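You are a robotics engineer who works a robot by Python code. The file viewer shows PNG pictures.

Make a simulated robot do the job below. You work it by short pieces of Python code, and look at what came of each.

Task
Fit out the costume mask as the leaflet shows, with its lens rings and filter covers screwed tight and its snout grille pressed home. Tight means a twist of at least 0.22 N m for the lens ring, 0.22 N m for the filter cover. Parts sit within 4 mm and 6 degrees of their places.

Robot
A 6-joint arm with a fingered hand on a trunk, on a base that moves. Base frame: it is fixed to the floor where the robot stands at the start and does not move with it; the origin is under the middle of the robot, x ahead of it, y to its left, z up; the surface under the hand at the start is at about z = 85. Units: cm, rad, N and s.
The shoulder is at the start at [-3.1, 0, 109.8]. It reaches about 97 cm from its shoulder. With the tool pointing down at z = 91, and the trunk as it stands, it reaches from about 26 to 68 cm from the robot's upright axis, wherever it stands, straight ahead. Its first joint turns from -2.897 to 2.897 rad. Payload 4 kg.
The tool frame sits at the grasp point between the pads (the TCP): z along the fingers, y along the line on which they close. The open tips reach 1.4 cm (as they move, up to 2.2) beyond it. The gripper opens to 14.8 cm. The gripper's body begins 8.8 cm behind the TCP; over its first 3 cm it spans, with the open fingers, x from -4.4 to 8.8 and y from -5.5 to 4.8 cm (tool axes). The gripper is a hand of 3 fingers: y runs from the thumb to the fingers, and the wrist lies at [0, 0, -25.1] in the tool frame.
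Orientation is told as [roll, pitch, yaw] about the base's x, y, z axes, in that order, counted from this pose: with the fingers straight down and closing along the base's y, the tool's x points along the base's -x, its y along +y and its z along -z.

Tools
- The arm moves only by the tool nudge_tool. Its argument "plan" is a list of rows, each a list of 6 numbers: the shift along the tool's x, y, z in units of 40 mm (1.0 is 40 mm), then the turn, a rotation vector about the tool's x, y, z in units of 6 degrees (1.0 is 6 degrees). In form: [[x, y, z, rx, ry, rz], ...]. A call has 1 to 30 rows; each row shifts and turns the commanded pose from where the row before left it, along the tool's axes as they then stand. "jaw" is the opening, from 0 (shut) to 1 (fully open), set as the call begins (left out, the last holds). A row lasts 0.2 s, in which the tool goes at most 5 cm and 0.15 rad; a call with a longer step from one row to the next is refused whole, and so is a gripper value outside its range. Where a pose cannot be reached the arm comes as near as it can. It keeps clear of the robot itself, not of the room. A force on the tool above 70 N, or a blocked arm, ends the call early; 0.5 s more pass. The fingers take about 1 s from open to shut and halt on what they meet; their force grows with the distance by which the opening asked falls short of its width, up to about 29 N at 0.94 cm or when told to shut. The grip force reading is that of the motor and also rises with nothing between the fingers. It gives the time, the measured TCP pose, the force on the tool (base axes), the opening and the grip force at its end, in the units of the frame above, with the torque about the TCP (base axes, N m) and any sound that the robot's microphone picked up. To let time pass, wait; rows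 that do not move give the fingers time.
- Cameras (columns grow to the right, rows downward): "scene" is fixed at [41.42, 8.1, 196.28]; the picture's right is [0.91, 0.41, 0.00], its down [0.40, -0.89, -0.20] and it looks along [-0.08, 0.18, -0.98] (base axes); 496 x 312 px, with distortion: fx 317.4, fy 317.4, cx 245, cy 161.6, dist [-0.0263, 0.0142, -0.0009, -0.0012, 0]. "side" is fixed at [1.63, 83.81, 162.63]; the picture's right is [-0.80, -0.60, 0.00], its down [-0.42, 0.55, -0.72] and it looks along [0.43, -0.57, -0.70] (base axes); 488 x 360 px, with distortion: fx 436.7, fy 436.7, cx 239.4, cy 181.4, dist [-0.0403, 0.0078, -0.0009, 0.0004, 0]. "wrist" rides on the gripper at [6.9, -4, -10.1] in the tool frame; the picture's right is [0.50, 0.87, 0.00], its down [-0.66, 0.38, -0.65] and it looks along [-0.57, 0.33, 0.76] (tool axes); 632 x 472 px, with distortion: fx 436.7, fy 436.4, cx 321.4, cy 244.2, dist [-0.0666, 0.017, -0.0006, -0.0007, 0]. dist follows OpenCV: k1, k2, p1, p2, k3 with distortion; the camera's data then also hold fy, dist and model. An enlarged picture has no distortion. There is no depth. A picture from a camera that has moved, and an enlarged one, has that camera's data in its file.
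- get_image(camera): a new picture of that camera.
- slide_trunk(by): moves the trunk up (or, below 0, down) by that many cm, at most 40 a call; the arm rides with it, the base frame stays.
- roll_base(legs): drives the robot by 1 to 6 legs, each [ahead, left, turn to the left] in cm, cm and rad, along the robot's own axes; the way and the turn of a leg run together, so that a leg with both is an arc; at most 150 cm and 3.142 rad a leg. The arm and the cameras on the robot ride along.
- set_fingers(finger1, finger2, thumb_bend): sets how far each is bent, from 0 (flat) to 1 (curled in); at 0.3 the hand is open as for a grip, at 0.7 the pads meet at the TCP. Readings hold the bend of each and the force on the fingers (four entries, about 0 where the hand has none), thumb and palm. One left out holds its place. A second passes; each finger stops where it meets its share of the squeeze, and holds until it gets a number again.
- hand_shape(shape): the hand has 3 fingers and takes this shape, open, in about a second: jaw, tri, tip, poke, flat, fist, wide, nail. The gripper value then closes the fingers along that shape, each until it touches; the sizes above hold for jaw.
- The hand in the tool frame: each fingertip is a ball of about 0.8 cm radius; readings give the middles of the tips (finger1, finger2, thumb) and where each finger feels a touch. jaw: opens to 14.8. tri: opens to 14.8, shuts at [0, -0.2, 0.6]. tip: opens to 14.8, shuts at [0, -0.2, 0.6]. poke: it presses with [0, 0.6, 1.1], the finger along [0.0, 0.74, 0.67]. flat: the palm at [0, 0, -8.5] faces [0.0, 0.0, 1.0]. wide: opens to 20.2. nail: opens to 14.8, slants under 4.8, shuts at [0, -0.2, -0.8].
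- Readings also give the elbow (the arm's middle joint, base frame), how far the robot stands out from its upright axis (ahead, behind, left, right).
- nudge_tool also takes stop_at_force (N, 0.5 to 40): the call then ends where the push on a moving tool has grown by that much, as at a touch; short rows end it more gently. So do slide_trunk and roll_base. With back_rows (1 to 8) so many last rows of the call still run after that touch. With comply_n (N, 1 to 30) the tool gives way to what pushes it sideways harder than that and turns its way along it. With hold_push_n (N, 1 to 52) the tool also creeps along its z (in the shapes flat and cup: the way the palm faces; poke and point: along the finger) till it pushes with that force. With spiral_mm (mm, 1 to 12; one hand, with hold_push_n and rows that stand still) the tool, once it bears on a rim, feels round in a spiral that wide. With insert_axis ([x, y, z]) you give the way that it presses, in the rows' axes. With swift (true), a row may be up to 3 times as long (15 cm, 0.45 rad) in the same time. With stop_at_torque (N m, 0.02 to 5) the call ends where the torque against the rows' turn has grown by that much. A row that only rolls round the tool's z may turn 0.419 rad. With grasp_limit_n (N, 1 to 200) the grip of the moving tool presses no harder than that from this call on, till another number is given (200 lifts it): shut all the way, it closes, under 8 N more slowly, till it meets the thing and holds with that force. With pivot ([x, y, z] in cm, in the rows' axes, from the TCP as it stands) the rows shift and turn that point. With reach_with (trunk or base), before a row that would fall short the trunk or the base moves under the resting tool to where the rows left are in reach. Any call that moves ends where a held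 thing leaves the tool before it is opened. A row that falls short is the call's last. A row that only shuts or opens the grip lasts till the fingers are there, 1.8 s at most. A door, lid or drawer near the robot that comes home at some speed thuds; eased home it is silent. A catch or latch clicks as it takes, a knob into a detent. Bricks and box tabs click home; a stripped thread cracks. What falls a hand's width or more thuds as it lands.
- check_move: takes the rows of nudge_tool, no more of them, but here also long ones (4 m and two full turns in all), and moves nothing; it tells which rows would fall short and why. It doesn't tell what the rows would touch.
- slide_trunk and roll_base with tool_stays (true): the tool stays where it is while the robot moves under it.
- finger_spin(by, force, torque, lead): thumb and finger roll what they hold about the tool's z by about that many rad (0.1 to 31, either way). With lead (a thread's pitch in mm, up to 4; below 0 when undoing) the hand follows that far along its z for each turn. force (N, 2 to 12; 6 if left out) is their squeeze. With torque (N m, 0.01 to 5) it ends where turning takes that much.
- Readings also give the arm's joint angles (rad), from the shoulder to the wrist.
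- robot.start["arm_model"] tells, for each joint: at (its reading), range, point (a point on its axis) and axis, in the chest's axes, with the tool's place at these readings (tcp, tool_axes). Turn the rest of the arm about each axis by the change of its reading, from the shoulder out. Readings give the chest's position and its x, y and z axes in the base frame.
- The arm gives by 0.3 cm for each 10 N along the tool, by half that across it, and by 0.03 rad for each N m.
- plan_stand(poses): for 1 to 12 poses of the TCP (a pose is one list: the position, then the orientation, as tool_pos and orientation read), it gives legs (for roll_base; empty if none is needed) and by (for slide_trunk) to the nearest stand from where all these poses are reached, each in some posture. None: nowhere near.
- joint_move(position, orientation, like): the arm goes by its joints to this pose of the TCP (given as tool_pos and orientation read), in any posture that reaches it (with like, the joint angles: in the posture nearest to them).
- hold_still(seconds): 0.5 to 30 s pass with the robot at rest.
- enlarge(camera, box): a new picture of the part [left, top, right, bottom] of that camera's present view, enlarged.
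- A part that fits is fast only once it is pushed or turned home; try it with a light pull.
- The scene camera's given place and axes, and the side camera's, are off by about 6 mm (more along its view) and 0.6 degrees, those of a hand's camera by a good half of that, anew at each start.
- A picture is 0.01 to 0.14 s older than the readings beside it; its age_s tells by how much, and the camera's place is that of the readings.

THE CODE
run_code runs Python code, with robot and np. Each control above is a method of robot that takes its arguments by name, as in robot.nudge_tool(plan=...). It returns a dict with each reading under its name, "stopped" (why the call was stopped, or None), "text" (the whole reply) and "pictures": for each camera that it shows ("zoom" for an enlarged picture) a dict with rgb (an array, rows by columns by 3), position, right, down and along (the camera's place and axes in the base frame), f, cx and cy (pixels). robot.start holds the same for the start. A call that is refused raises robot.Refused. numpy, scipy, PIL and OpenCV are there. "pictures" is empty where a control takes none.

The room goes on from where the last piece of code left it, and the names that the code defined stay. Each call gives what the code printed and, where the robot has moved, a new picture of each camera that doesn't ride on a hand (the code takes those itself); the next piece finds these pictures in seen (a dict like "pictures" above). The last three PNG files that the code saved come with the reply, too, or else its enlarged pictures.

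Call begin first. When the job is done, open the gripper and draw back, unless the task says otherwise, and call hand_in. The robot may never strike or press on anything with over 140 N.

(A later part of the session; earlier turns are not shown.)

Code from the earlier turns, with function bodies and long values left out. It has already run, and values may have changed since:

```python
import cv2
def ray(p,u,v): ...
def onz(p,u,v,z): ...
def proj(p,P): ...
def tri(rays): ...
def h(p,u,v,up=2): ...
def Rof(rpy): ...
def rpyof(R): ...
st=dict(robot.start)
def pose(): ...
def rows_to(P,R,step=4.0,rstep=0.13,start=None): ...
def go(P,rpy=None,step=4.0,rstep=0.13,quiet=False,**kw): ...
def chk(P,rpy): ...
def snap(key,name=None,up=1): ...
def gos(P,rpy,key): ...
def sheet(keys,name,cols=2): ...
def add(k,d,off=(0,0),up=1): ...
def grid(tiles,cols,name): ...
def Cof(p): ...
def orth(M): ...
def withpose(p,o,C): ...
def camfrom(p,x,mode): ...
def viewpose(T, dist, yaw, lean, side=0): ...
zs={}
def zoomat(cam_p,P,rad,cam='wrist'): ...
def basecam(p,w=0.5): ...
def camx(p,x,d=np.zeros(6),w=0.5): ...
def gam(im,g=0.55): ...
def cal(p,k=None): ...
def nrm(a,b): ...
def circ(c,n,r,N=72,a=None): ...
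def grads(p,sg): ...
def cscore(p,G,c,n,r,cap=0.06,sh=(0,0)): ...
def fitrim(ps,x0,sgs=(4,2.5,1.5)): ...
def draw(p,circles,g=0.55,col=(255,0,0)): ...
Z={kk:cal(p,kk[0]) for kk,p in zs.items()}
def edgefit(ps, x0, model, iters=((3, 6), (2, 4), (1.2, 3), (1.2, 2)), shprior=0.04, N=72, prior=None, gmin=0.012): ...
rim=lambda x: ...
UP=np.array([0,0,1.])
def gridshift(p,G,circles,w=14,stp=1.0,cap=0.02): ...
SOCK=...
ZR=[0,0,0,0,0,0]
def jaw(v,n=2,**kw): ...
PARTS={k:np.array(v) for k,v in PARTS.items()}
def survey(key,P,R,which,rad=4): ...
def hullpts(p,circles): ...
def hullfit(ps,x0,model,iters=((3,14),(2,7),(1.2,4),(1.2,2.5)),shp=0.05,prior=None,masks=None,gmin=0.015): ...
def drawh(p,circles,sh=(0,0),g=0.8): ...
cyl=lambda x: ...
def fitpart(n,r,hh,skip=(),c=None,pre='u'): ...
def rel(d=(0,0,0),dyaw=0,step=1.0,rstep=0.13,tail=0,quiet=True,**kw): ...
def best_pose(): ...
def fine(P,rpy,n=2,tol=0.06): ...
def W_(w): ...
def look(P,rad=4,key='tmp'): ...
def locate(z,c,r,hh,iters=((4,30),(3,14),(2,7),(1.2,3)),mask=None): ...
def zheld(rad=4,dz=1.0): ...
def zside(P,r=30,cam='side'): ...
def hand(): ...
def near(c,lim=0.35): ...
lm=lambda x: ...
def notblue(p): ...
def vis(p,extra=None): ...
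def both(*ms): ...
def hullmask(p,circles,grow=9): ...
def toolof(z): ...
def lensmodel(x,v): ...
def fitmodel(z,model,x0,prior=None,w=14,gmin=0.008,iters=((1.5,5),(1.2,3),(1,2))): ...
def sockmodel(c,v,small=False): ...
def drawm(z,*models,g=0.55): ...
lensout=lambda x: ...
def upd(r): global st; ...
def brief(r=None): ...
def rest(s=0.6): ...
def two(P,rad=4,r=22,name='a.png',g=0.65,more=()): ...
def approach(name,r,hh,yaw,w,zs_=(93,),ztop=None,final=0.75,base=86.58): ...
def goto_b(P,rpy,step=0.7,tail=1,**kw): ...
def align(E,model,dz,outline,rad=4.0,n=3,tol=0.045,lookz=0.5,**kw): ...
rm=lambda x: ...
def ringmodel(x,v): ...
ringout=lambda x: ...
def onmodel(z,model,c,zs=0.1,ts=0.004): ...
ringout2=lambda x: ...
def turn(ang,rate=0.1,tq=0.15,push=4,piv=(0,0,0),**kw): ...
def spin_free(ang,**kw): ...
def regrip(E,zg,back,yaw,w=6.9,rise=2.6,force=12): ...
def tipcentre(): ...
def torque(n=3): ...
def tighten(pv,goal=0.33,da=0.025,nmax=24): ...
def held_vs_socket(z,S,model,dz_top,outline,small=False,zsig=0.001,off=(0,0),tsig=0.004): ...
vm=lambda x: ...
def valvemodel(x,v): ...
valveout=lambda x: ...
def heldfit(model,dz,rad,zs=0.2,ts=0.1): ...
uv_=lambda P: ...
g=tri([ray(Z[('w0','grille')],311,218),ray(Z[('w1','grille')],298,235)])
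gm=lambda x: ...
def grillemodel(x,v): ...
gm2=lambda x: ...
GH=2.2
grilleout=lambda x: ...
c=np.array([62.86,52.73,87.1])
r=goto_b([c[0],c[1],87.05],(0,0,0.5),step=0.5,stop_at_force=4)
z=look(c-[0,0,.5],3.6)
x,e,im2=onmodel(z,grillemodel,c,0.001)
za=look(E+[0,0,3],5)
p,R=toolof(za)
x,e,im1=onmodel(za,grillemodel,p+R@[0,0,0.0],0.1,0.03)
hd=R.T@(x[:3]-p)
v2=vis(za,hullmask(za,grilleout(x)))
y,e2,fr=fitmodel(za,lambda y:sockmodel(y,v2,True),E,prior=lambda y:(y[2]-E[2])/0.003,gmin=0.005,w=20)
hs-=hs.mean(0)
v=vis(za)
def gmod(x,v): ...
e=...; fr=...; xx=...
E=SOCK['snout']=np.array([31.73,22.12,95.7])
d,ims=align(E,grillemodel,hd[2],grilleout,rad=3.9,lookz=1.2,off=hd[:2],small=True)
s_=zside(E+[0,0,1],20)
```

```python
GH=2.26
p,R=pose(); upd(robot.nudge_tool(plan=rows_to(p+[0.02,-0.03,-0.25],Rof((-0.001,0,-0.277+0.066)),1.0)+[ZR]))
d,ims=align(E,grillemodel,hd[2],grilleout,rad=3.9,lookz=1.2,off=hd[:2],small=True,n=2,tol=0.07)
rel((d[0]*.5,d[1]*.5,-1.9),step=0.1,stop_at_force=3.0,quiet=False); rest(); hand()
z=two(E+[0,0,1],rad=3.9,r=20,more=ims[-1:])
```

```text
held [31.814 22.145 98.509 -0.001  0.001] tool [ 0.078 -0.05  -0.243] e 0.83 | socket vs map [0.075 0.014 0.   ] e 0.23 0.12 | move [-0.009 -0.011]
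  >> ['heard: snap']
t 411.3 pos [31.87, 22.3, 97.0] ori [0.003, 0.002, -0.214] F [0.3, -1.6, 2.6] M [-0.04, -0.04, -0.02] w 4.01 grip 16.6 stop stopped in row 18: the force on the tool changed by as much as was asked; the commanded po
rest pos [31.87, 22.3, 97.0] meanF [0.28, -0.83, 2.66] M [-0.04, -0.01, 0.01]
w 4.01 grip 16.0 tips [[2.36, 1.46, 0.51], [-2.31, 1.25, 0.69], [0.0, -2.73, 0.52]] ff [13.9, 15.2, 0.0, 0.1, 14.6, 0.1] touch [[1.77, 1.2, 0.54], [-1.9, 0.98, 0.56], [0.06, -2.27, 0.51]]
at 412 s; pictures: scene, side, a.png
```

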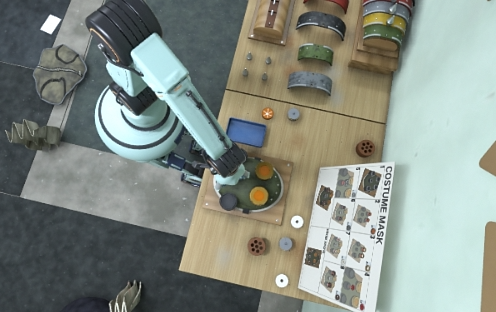

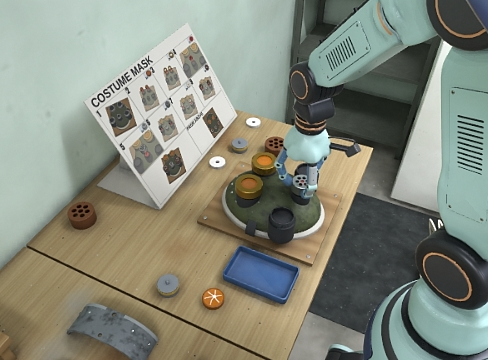

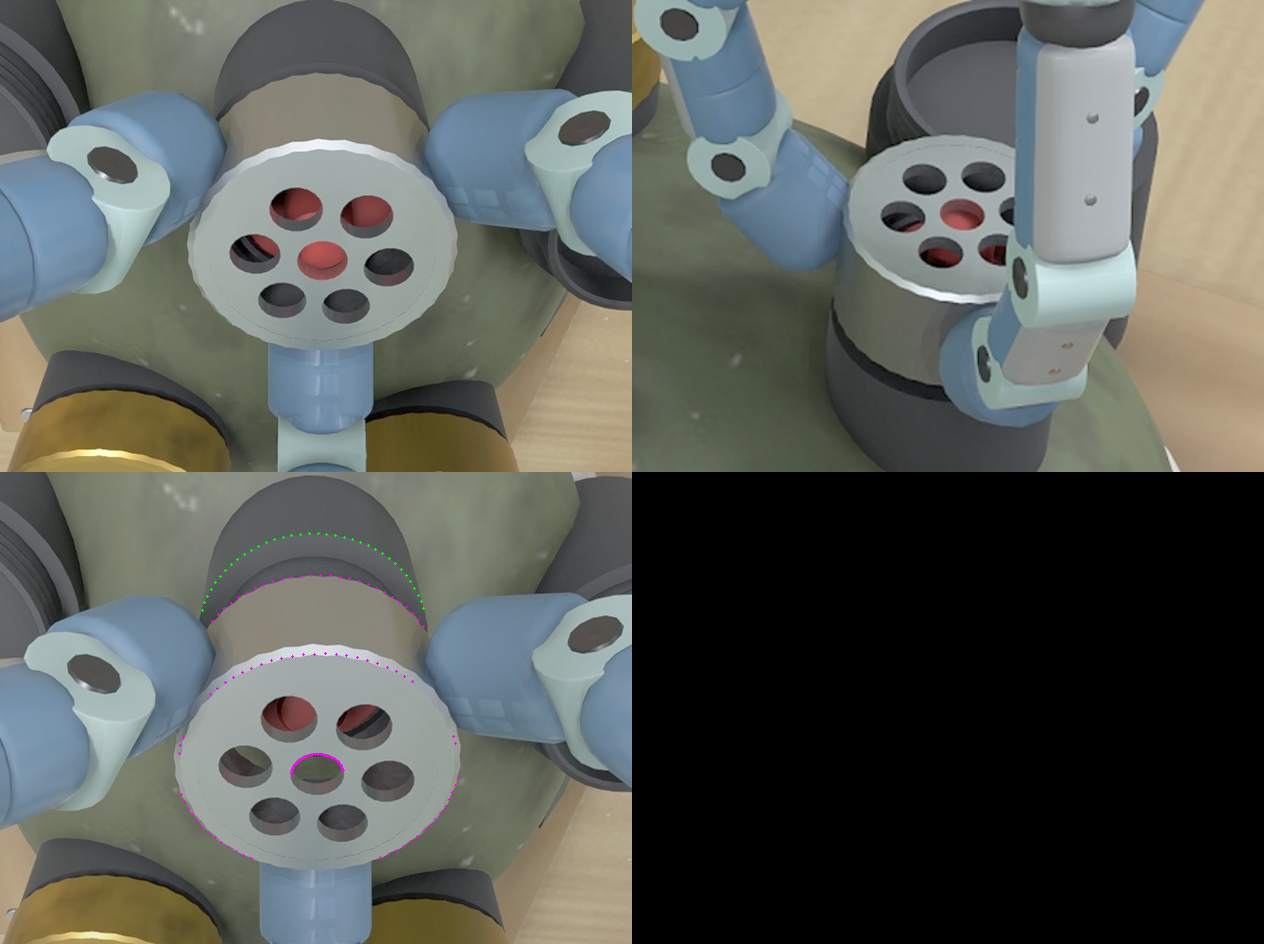

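```python
sims=[cv2.resize(gam(zside(E+[0,0,1],20)['rgb'],.65),(632,472))]
for i in range(10):
    upd(robot.nudge_tool(plan=[[0,0,0.1/4,0,0,0],ZR,ZR,ZR])); print(i,st['tool_pos'],st.get('mean force'),st['touch'],st['stopped'])
    if st['mean force'][2]>20: break
sims.append(cv2.resize(gam(zside(E+[0,0,1],20)['rgb'],.65),(632,472)))
grid(sims,2,'a.png')
```

```text
0 [31.87, 22.29, 96.99] [-0.2, -0.35, 3.46] [[1.77, 1.22, 0.53], [-1.88, 1.0, 0.64], [0.11, -2.18, 0.58]] None
1 [31.88, 22.29, 96.98] [0.16, -0.29, 5.5] [[1.86, 1.19, 0.52], [-1.89, 1.03, 0.65], [0.12, -2.22, 0.53]] None
2 [31.88, 22.31, 96.96] [0.35, -1.34, 8.26] [[1.85, 1.2, 0.57], [-1.82, 1.0, 0.58], [0.11, -2.17, 0.49]] None
3 [31.88, 22.31, 96.96] [0.69, -2.33, 8.55] [[1.81, 1.26, 0.51], [-1.74, 0.97, 0.6], [0.12, -2.25, 0.56]] None
4 [31.91, 22.07, 96.79] [-0.01, -0.94, 13.54] [[1.78, 1.21, 0.49], [-1.75, 0.95, 0.69], [0.09, -2.24, 0.49]] None
5 [31.91, 22.06, 96.78] [-0.49, -0.4, 14.23] [[1.79, 1.23, 0.48], [-1.81, 1.01, 0.53], [0.19, -2.27, 0.52]] None
6 [31.9, 22.06, 96.75] [-0.18, -0.67, 17.0] [[1.85, 1.15, 0.49], [-1.84, 1.0, 0.6], [0.09, -2.21, 0.46]] None
7 [31.88, 22.11, 96.66] [-0.37, 0.11, 19.12] [[1.9, 1.2, 0.51], [-1.77, 0.98, 0.48], [0.13, -2.18, 0.46]] None
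8 [31.88, 22.12, 96.63] [-1.02, 0.8, 21.36] [[1.82, 1.07, 0.48], [-1.74, 0.96, 0.47], [0.11, -2.3, 0.49]] None
at 420 s; pictures: scene, side, a.png
```

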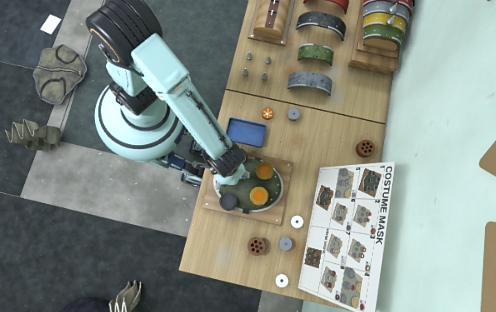

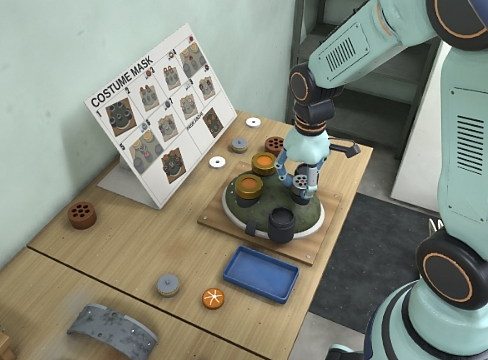

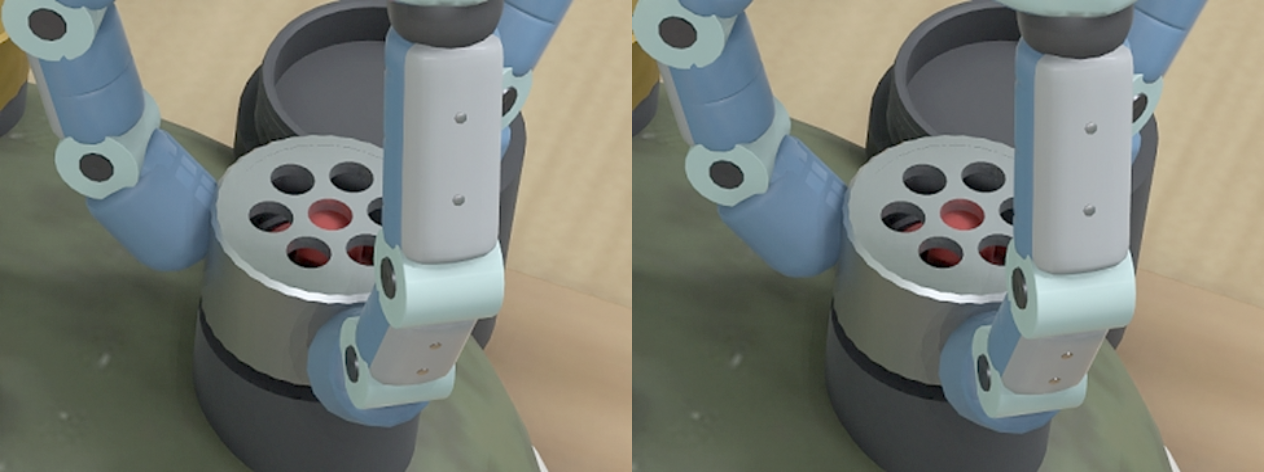

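```python
for i in range(12):
    f=st['mean force'][2]; dz=0.15 if f>6 else 0.06
    upd(robot.nudge_tool(plan=[[0,0,-dz/4,0,0,0],ZR,ZR,ZR])); print(i,st['tool_pos'],st.get('mean force'),st['stopped'])
    if st['mean force'][2]<-2.5: break
sims.append(cv2.resize(gam(zside(E+[0,0,1],20)['rgb'],.65),(632,472)))
grid(sims[1:],2,'a.png')
```

```text
0 [31.89, 22.13, 96.64] [-0.5, 0.11, 20.05] None
1 [31.87, 22.12, 96.68] [1.17, 1.12, 14.45] None
2 [31.87, 22.13, 96.7] [1.23, 1.08, 10.85] None
3 [31.72, 22.24, 96.79] [0.26, 0.0, 6.08] None
4 [31.71, 22.23, 96.82] [1.54, 0.93, 2.65] None
5 [31.7, 22.23, 96.84] [2.54, 0.97, 0.26] None
6 [31.7, 22.23, 96.84] [2.26, 0.99, 1.08] None
7 [31.77, 22.19, 96.9] [0.59, -0.01, 0.19] None
8 [31.79, 22.17, 96.92] [-0.17, 2.66, -1.94] None
9 [31.79, 22.19, 96.93] [-0.13, 0.91, -3.31] None
at 429 s; pictures: scene, side, a.png
```

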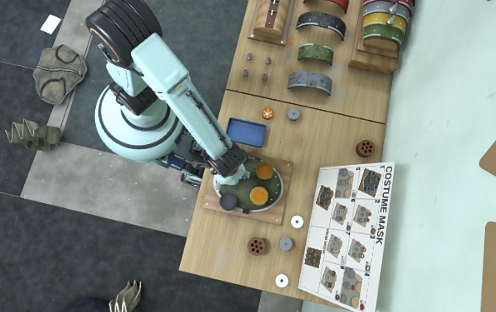

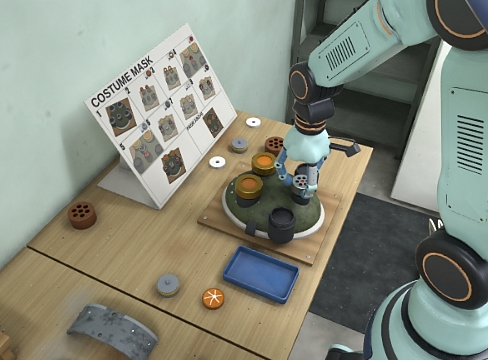

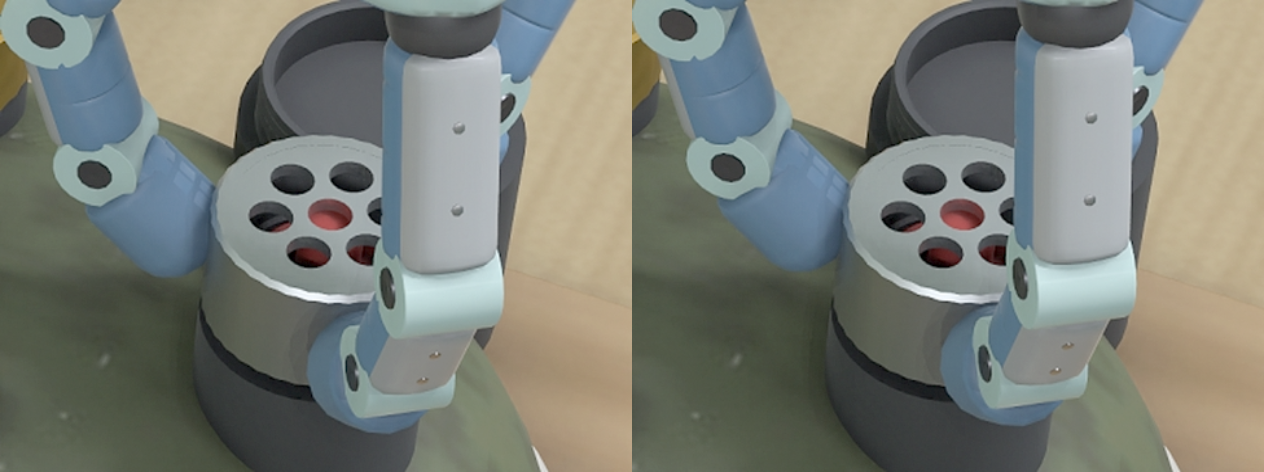

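```python
rel((0,0,-0.08)); jaw(W_(5.8),n=3); rel((0,0,2.6),step=0.6)
z0=look(E+[0,0,1],3.9)
rel((0,0,4),step=1.5)
go((40,48,103),(0,0,-0.3),step=3,quiet=True)
PARTS['cartL']=np.array([42.6,54.2,86.8])
survey('w2',(39,53,94),(0,0,-0.3),['cartL'],3.4)
survey('w3',(44,57,94),(0,0,-2.2),['cartL'],3.4)
grid([gam(z0['rgb'],.7)]+[gam(zs[(k,'cartL')]['rgb'],0.8) for k in ['w2','w3']],2,'a.png')
```

```text
t 437.6 pos [38.93, 53.01, 94.0] ori [0.005, -0.001, -0.301] F [0.4, -0.8, 0.5] M [-0.01, -0.01, 0.0] w 5.73 grip 0.1 stop 
t 441.4 pos [44.07, 56.82, 94.14] ori [-0.003, -0.004, -2.199] F [0.4, -0.6, 0.3] M [-0.02, -0.02, 0.02] w 5.73 grip 0.0 stop
at 441 s; pictures: scene, side, a.png
```

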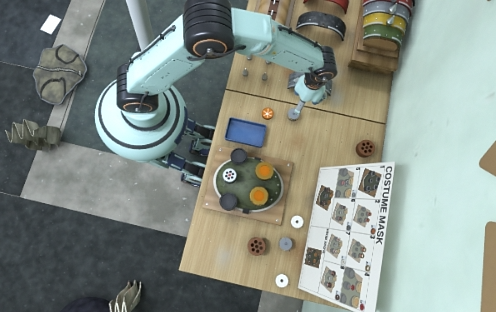

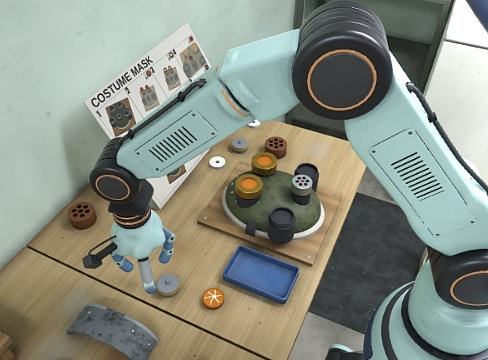

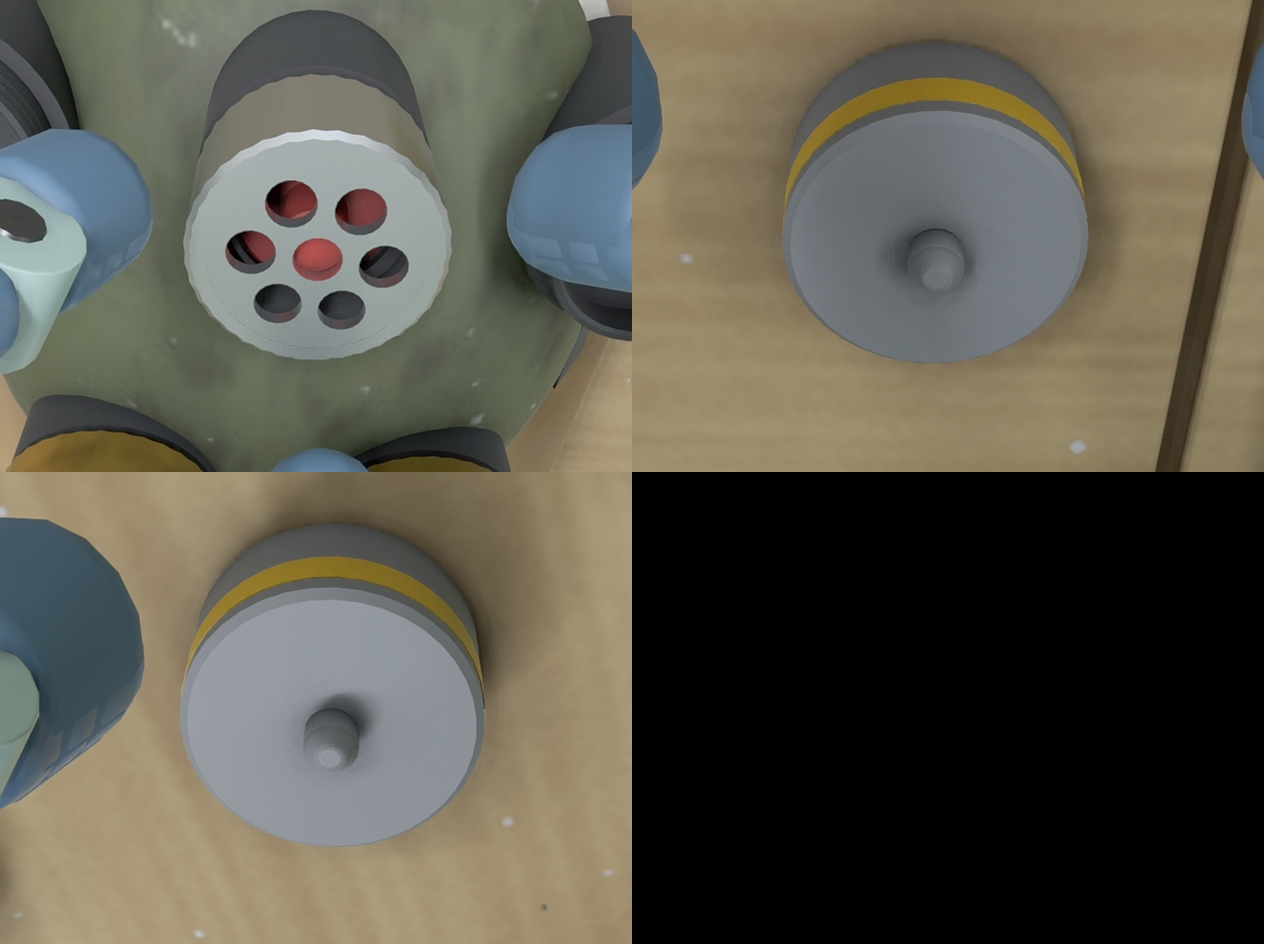

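```python
a,b=Z[('w2','cartL')],Z[('w3','cartL')]
pin=tri([ray(a,304,277),ray(b,329,287)]); top=tri([ray(a,303,243),ray(b,332,251)]); print(pin,top)
cm=lambda x:[(x[:3]-[0,0,0.1],UP,x[3],near(x[:3],-0.01)),(x[:3]-[0,0,0.1],UP,x[3],near(x[:3],0.2)),(x[:3]-[0,0,x[4]],UP,x[3]+.01,near(x[:3],0.2)),(x[:3]-[0,0,x[5]],UP,x[3]+.01,near(x[:3],0.2)),(x[:3]-[0,0,x[6]],UP,x[3],near(x[:3],0.3))]
x,sh,e,fr=edgefit([a,b],np.r_[top[0][:2],86.9,2.2,0.4,1.0,1.95],cm,iters=((2,6),(1.2,4),(1.2,3),(1,2)),shprior=0.005,gmin=0.006); print(x,e,fr)
grid([drawh(p,[m[:3] for m in cm(x)],s_) for p,s_ in zip((a,b),sh)],2,'a.png')
```

```text
(array([42.751, 53.991, 87.704]), [0.06877056637058739, 0.06877056637058625]) (array([42.775, 54.01 , 86.818]), [0.05780027159369992, 0.05780027159370341])
[42.739 53.957 86.994  2.213  0.36   0.999  2.07 ] 0.3015616619801859 0.41805555555555557
at 441 s; pictures: a.png
```

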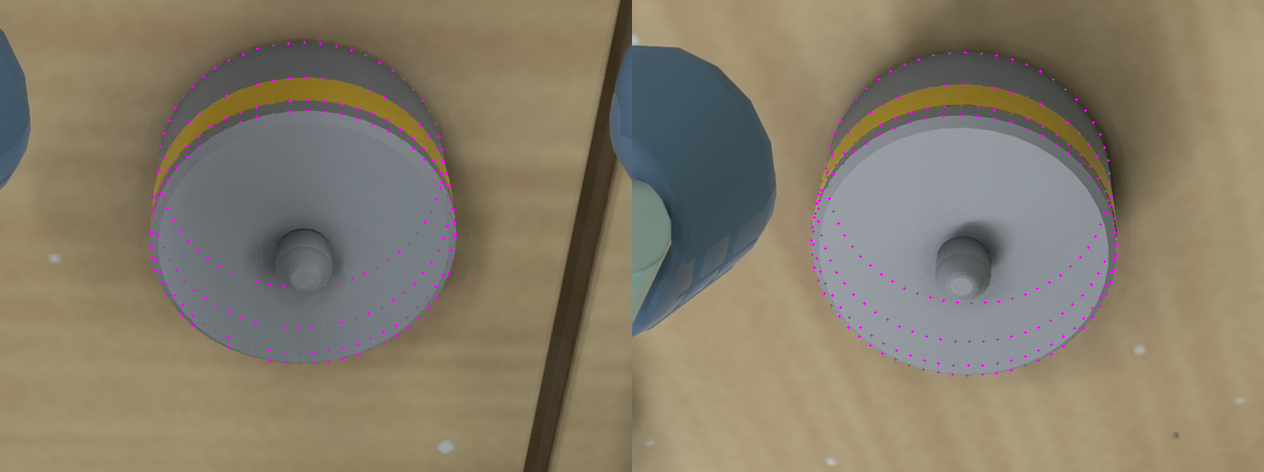

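```python
def cartmodel(x,v):
    n=nrm(*x[3:5]); c=np.array(x[:3])
    return [(c-n*0.1,n,2.205,both(v,near(c,-0.01))),(c-n*0.1,n,2.205,both(v,near(c,0.2))),(c-n*0.36,n,2.215,both(v,near(c,0.2))),(c-n*1.0,n,2.215,both(v,near(c,0.2))),(c-n*2.04,n,2.2,both(v,near(c,0.3)))]
cartout=lambda x:[(x[:3],UP,2.21),(x[:3]-[0,0,2.04],UP,2.21)]
def pick(name,model,yaw,zg,force,w,rad=3.6,zhov=(93,),lookdz=-0.5):
    c=PARTS[name].copy(); ims=[]
    for i,zz in enumerate(list(zhov)+[c[2]+3.0]):
        go((c[0],c[1],zz),(0,0,yaw),step=1.5 if i==0 else 0.9,quiet=True,**({'jaw':W_(w)} if i==0 else {}))
    z=look(c+[0,0,lookdz],rad); x,e,im=onmodel(z,model,c,0.001); print(x,e,st['width']); ims.append(im)
    if np.linalg.norm(x[:2]-c[:2])>0.35 or e>1.0: grid(ims,2,'a.png'); raise Exception('part not where expected')
    c[:2]=(c[:2]+x[:2])/2
    r=goto_b([c[0],c[1],zg],(0,0,yaw),step=0.5,stop_at_force=4); assert not r['stopped']
    z=look(c+[0,0,lookdz],rad); x,e,im=onmodel(z,model,c,0.001); p,R=toolof(z); print(x,e,p); ims.append(im)
    if np.linalg.norm(x[:2]-p[:2])>0.35 or e>1.0: grid(ims,2,'a.png'); raise Exception('part not between tips')
    d=np.r_[x[:2]-p[:2],zg-p[2]]
    if np.linalg.norm(d)>0.1: rel(d,tail=1)
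    upd(robot.nudge_tool(plan=[ZR]*4,jaw=0.0,grasp_limit_n=force)); brief(); hand()
    rel((0,0,1.5),step=0.4); hand()
    return ims
PARTS['cartL']=np.array([42.74,53.97,86.97])
E=SOCK['cheekL']=np.array([31.42,30.04,93.48])
print(chk(E+[0,0,1.5],(0,0,-1.0)).split('\n')[0])
ims=pick('cartL',cartmodel,-1.0,87.17,9,5.8)
hd,im=heldfit(cartmodel,0.2,3.6,0.1,0.03); print(tipcentre())
assert st['width']>3.5
go((41,51,100),step=2,quiet=True)
go((E[0],E[1],100.5),(0,0,-1.0),step=2,quiet=True); hand()
za=look(E+[0,0,2.5],5); x,y,im2=held_vs_socket(za,E,cartmodel,hd[2],cartout,off=hd[:2])
grid(ims+[im,im2],2,'a.png')
```

```text
every row is in reach
[42.651 53.934 86.97   0.01  -0.002] 0.27464916564474606 5.73
[42.785 53.983 86.97   0.002 -0.009] 0.33911494426688604 [42.74  53.919 87.066]
t 448.7 pos [42.72, 53.91, 87.15] ori [-0.001, -0.006, -1.002] F [0.0, -0.1, -0.8] M [0.03, -0.01, -0.01] w 3.75 grip 9.3 stop 
w 3.75 grip 9.3 tips [[2.44, 1.38, 0.56], [-2.55, 1.48, 0.59], [0.06, -2.53, 0.6]] ff [8.2, 7.7, 0.1, 0.1, 7.8, 0.0] touch [[1.88, 1.15, 0.63], [-2.0, 1.16, 0.6], [-0.01, -1.96, 0.68]]
w 3.75 grip 8.6 tips [[2.44, 1.38, 0.56], [-2.55, 1.48, 0.59], [0.06, -2.53, 0.6]] ff [8.2, 7.9, 0.0, 0.0, 7.7, 0.0] touch [[1.9, 1.11, 0.64], [-1.94, 1.19, 0.59], [-0.05, -1.97, 0.57]]
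held [0.035 0.268 0.033] tilt [0.012 0.004] e 0.24
[-0.084  0.23 ]
w 3.74 grip 9.3 tips [[2.44, 1.38, 0.56], [-2.55, 1.48, 0.59], [0.01, -2.38, 0.64]] ff [8.6, 8.1, 0.0, 0.0, 7.6, 0.1] touch [[1.88, 1.16, 0.54], [-2.0, 1.14, 0.59], [0.0, -1.83, 0.61]]
held [ 31.415  30.127 100.389   0.01   -0.005] tool [0.038 0.292 0.033] e 0.29 | socket vs map [ 0.026  0.003 -0.   ] e 0.71 0.39 | move [ 0.03  -0.084]
at 454 s; pictures: scene, side, a.png
```

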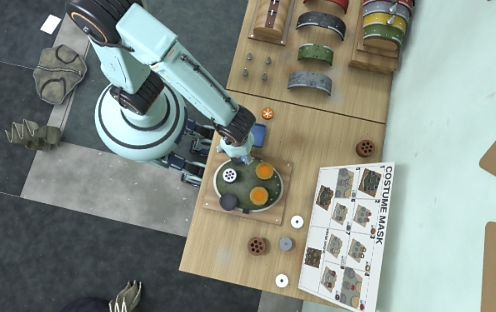

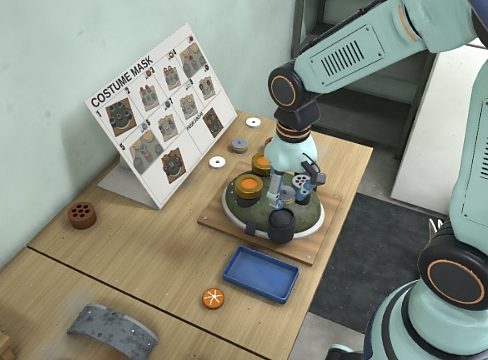

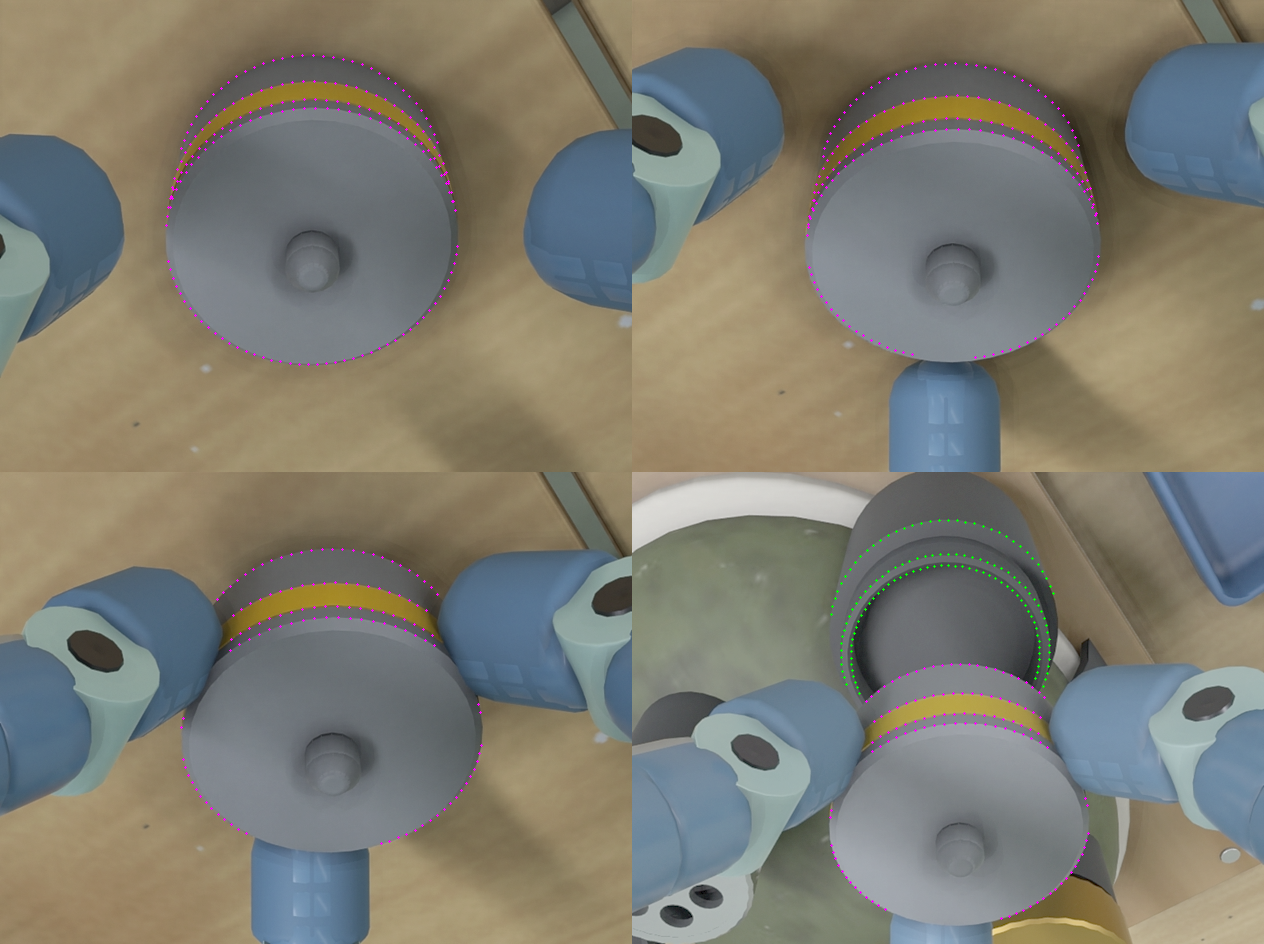

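```python
hd=np.array([-0.02,0.32,0.12])
rel((0,-0.06,-3.0),step=0.8,tail=1)
rel((0,0,96.0-best_pose()[0][2]),step=0.5,tail=1)
d,ims=align(E,cartmodel,hd[2],cartout,rad=4.2,lookz=1.0,off=hd[:2])
rel((d[0]*.5,d[1]*.5,-1.5),step=0.08,stop_at_force=3.0,quiet=False); rest(); hand()
z=two(E+[0,0,0.8],rad=4.0,r=20,more=ims[-1:])
```

```text
held [31.564 30.052 96.005  0.003 -0.024] tool [-0.028  0.323  0.12 ] e 0.36 | socket vs map [ 0.007  0.012 -0.   ] e 0.48 0.21 | move [-0.137  0.   ]
held [31.444 30.08  95.986  0.002 -0.027] tool [-0.029  0.324  0.12 ] e 0.40 | socket vs map [ 0.018  0.012 -0.   ] e 0.40 0.14 | move [-0.005 -0.028]
t 459.6 pos [31.21, 29.85, 95.37] ori [0.001, -0.002, -1.001] F [0.4, 0.1, -1.1] M [0.0, -0.04, -0.03] w 3.75 grip 9.3 stop stopped in row 11: the force on the tool changed by as much as was asked; the commanded po
rest pos [31.21, 29.85, 95.37] meanF [0.52, -0.45, -0.55] M [-0.03, 0.0, -0.01]
w 3.75 grip 8.9 tips [[2.44, 1.38, 0.56], [-2.53, 1.47, 0.51], [0.01, -2.38, 0.64]] ff [8.7, 9.1, 0.1, 0.0, 7.5, 0.0] touch [[1.92, 1.19, 0.59], [-1.96, 1.15, 0.49], [-0.04, -1.91, 0.58]]
at 460 s; pictures: scene, side, a.png
```

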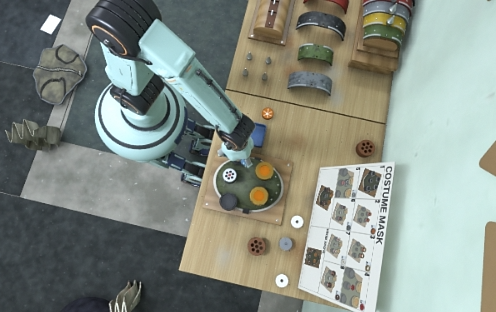

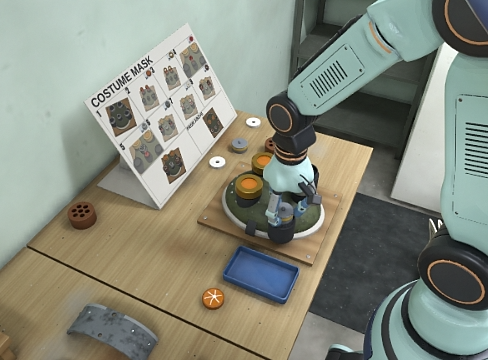

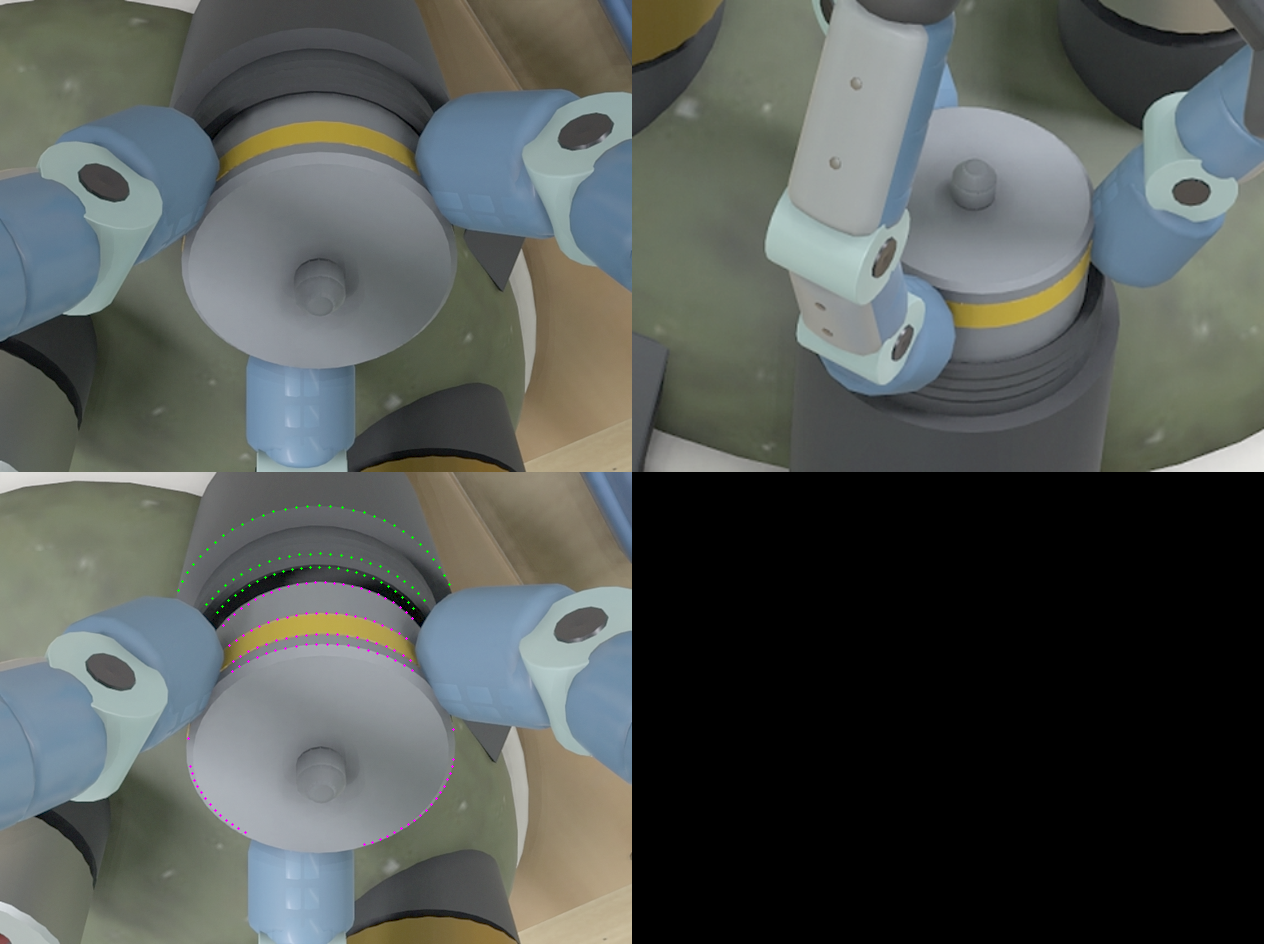

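```python
rel((0,0,-0.9),step=0.08,stop_at_force=3.5,quiet=False); rest(); hand()
z=two(E+[0,0,0.8],rad=4.0,r=20)
```

```text
t 462.7 pos [31.19, 29.98, 95.03] ori [-0.001, -0.001, -1.003] F [-0.1, -1.0, 0.8] M [-0.01, -0.04, 0.0] w 3.8 grip 8.9 stop stopped in row 10: the force on the tool changed by as much as was asked; the commanded po
rest pos [31.19, 29.98, 95.04] meanF [0.55, -0.47, 0.26] M [-0.03, -0.03, 0.01]
w 3.8 grip 9.1 tips [[2.44, 1.38, 0.56], [-2.53, 1.47, 0.51], [0.01, -2.38, 0.64]] ff [8.5, 9.9, 0.0, 0.0, 7.5, 0.0] touch [[1.82, 1.16, 0.62], [-2.04, 1.28, 0.63], [-0.01, -1.94, 0.61]]
at 463 s; pictures: scene, side, a.png
```

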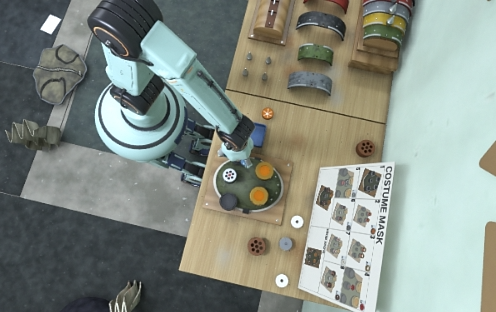

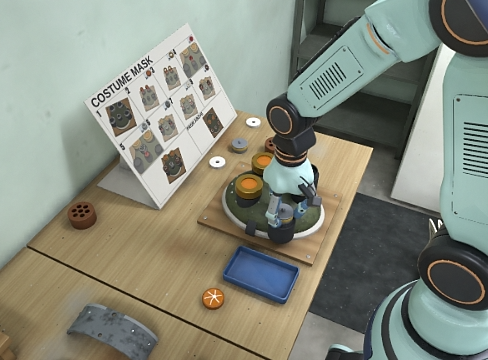

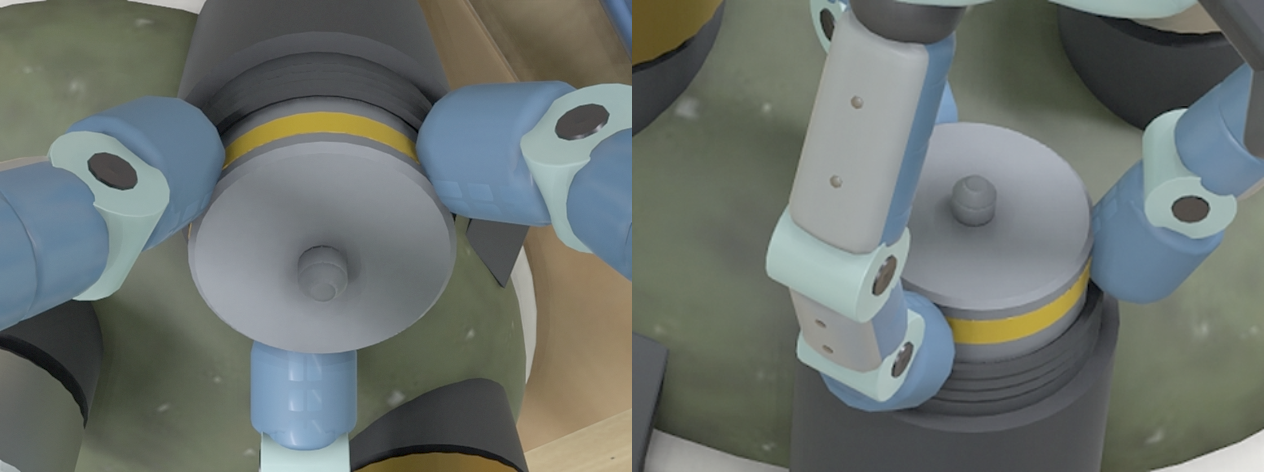

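```python
jaw(W_(5.5),n=3); rel((0,0,2.8),step=0.6)
z=look(E+[0,0,0.8],4.0); s_=zside(E+[0,0,0.8],20)
v=vis(z); x,e,fr=fitmodel(z,lambda x:cartmodel(x,v)[:3],np.r_[E+[0,0,1.05],0,0],prior=lambda x:np.r_[(x[:2]-E[:2])/0.05]); print('cartL',x,e,fr); CL=x
rel((0,0,6),step=1.5)
go((48,14,104),(0,0,-0.3),step=3,quiet=True)
PARTS['cartR']=np.array([57.8,9.8,86.97])
survey('w4',(52,12,96),(0,0,-0.7),['cartR','pad1','coverR'],3.6)
survey('w5',(54,6,97),(0,0,0.6),['cartR','pad1','coverR'],3.6)
ks=[k for k in zs if k[0] in('w4','w5')]; print(ks)
grid([gam(z['rgb'],.7),cv2.resize(gam(s_['rgb'],.65),(632,472))],2,'a.png')
grid([gam(zs[k]['rgb'],0.8) for k in ks],2,'b.png')
```

```text
cartL [31.399 30.219 94.763  0.012 -0.002] 0.22244318607997132 0.4166666666666667
t 471.0 pos [51.96, 11.91, 95.8] ori [-0.005, -0.007, -0.693] F [-0.9, 0.5, -0.2] M [-0.01, -0.03, -0.02] w 5.51 grip 0.0 stop 
t 473.9 pos [54.0, 6.27, 97.12] ori [0.01, 0.002, 0.596] F [-0.2, -0.1, -0.2] M [0.01, 0.0, 0.0] w 5.51 grip 0.1 stop 
[('w4', 'cartR'), ('w4', 'pad1'), ('w4', 'coverR'), ('w5', 'cartR'), ('w5', 'pad1')]
at 474 s; pictures: scene, side, a.png, b.png
```

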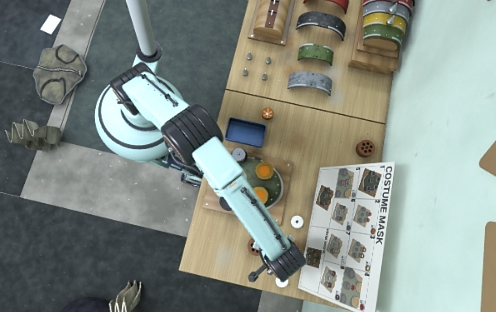

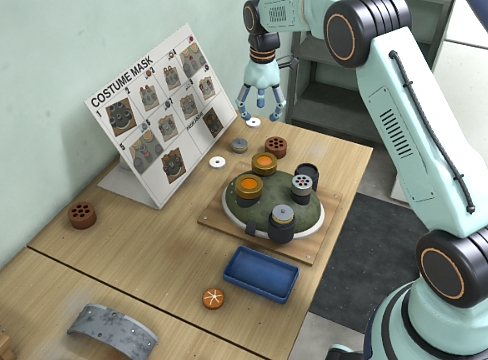

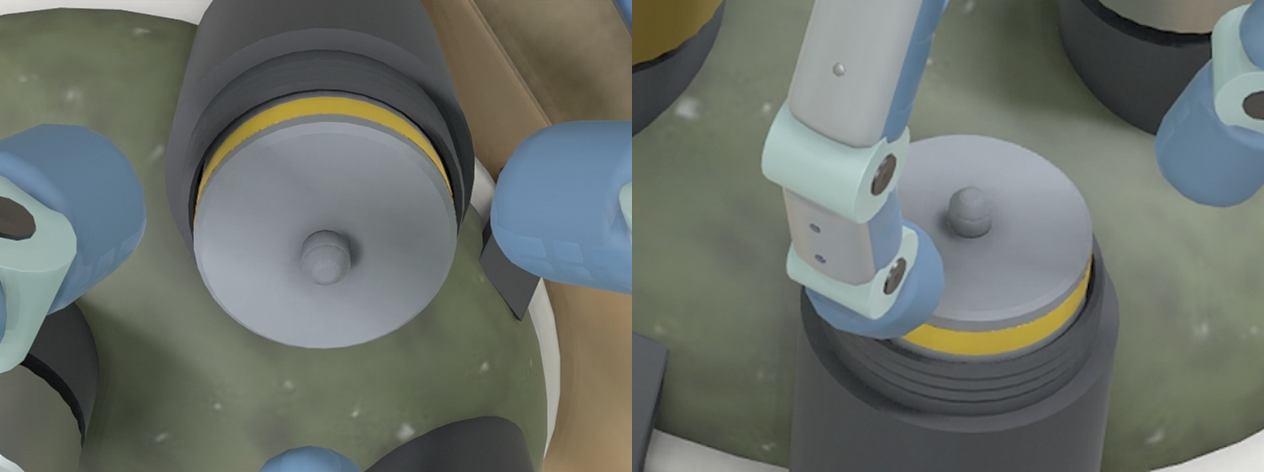

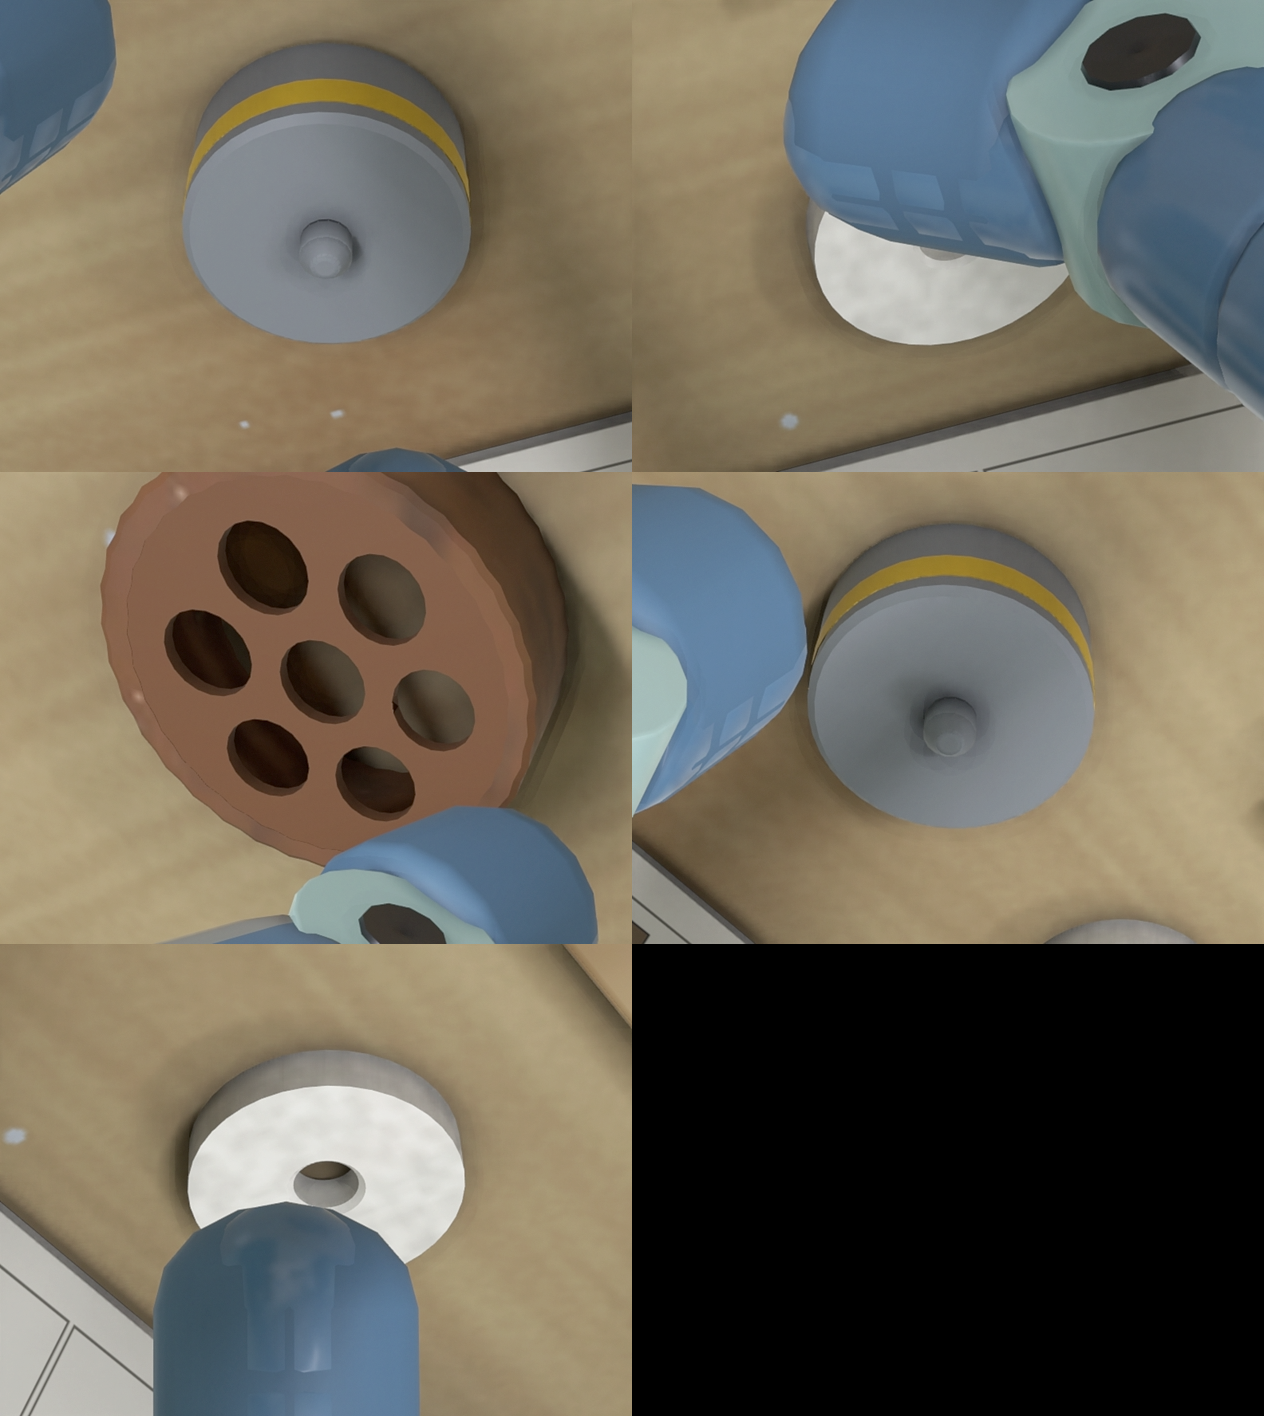

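```python
xs=[onmodel(Z[(k,'cartR')],cartmodel,np.array([57.85,9.7,86.97]),0.001)[:2] for k in ('w4','w5')]; print(xs)
PARTS['cartR']=np.r_[(xs[0][0][:2]+xs[1][0][:2])/2,86.97]
E=SOCK['cheekR']=np.array([34.5,14.68,93.48])
ims=pick('cartR',cartmodel,0.35,87.2,9,5.8)
hd,im=heldfit(cartmodel,0.2,3.6,0.1,0.03); print(tipcentre())
assert st['width']>3.5
go((55,9.5,100.5),step=2,quiet=True)
go((E[0],E[1],100.5),(0,0,0.35),step=2,quiet=True); hand()
za=look(E+[0,0,2.5],5); x,y,im2=held_vs_socket(za,E,cartmodel,hd[2],cartout,off=hd[:2])
grid(ims+[im,im2],2,'a.png')
```

```text
[(array([57.871,  9.935, 86.97 ,  0.002,  0.   ]), 0.2978763572241656), (array([57.841,  9.935, 86.97 ,  0.001,  0.002]), 0.4620486612469694)]
[57.848  9.954 86.97  -0.001  0.006] 0.5515601918504764 5.81
[57.83   9.997 86.97   0.005  0.011] 0.3339580632061554 [57.851  9.917 87.259]
t 480.6 pos [57.78, 10.04, 87.15] ori [0.002, -0.004, 0.348] F [-0.3, 0.3, -0.7] M [0.03, 0.02, 0.0] w 3.93 grip 6.2 stop 
w 3.93 grip 6.2 tips [[2.28, 1.32, 0.55], [-2.4, 1.4, 0.55], [0.0, -2.7, 0.68]] ff [6.7, 6.4, 0.0, 0.0, 7.0, 0.0] touch [[1.74, 1.05, 0.53], [-2.03, 1.1, 0.52], [-0.09, -2.21, 0.6]]
w 3.87 grip 6.2 tips [[2.28, 1.32, 0.55], [-2.52, 1.4, 0.47], [0.02, -2.8, 0.58]] ff [5.7, 5.6, 0.0, 0.0, 6.1, 0.1] touch [[1.84, 1.12, 0.68], [-1.99, 1.1, 0.49], [-0.02, -2.17, 0.63]]
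held [-0.058 -0.016  0.019] tilt [ 0.009 -0.002] e 0.27
[-0.143 -0.028]
w 3.87 grip 5.9 tips [[2.28, 1.32, 0.55], [-2.52, 1.4, 0.47], [0.02, -2.8, 0.58]] ff [5.4, 5.5, 0.1, 0.1, 6.1, 0.0] touch [[1.81, 0.99, 0.64], [-1.99, 1.16, 0.61], [0.06, -2.15, 0.62]]
held [ 34.582  14.83  100.603   0.012  -0.006] tool [-0.06  -0.02   0.019] e 0.46 | socket vs map [-0.011  0.04   0.   ] e 0.49 0.51 | move [-0.093 -0.11 ]
at 486 s; pictures: scene, side, a.png
```

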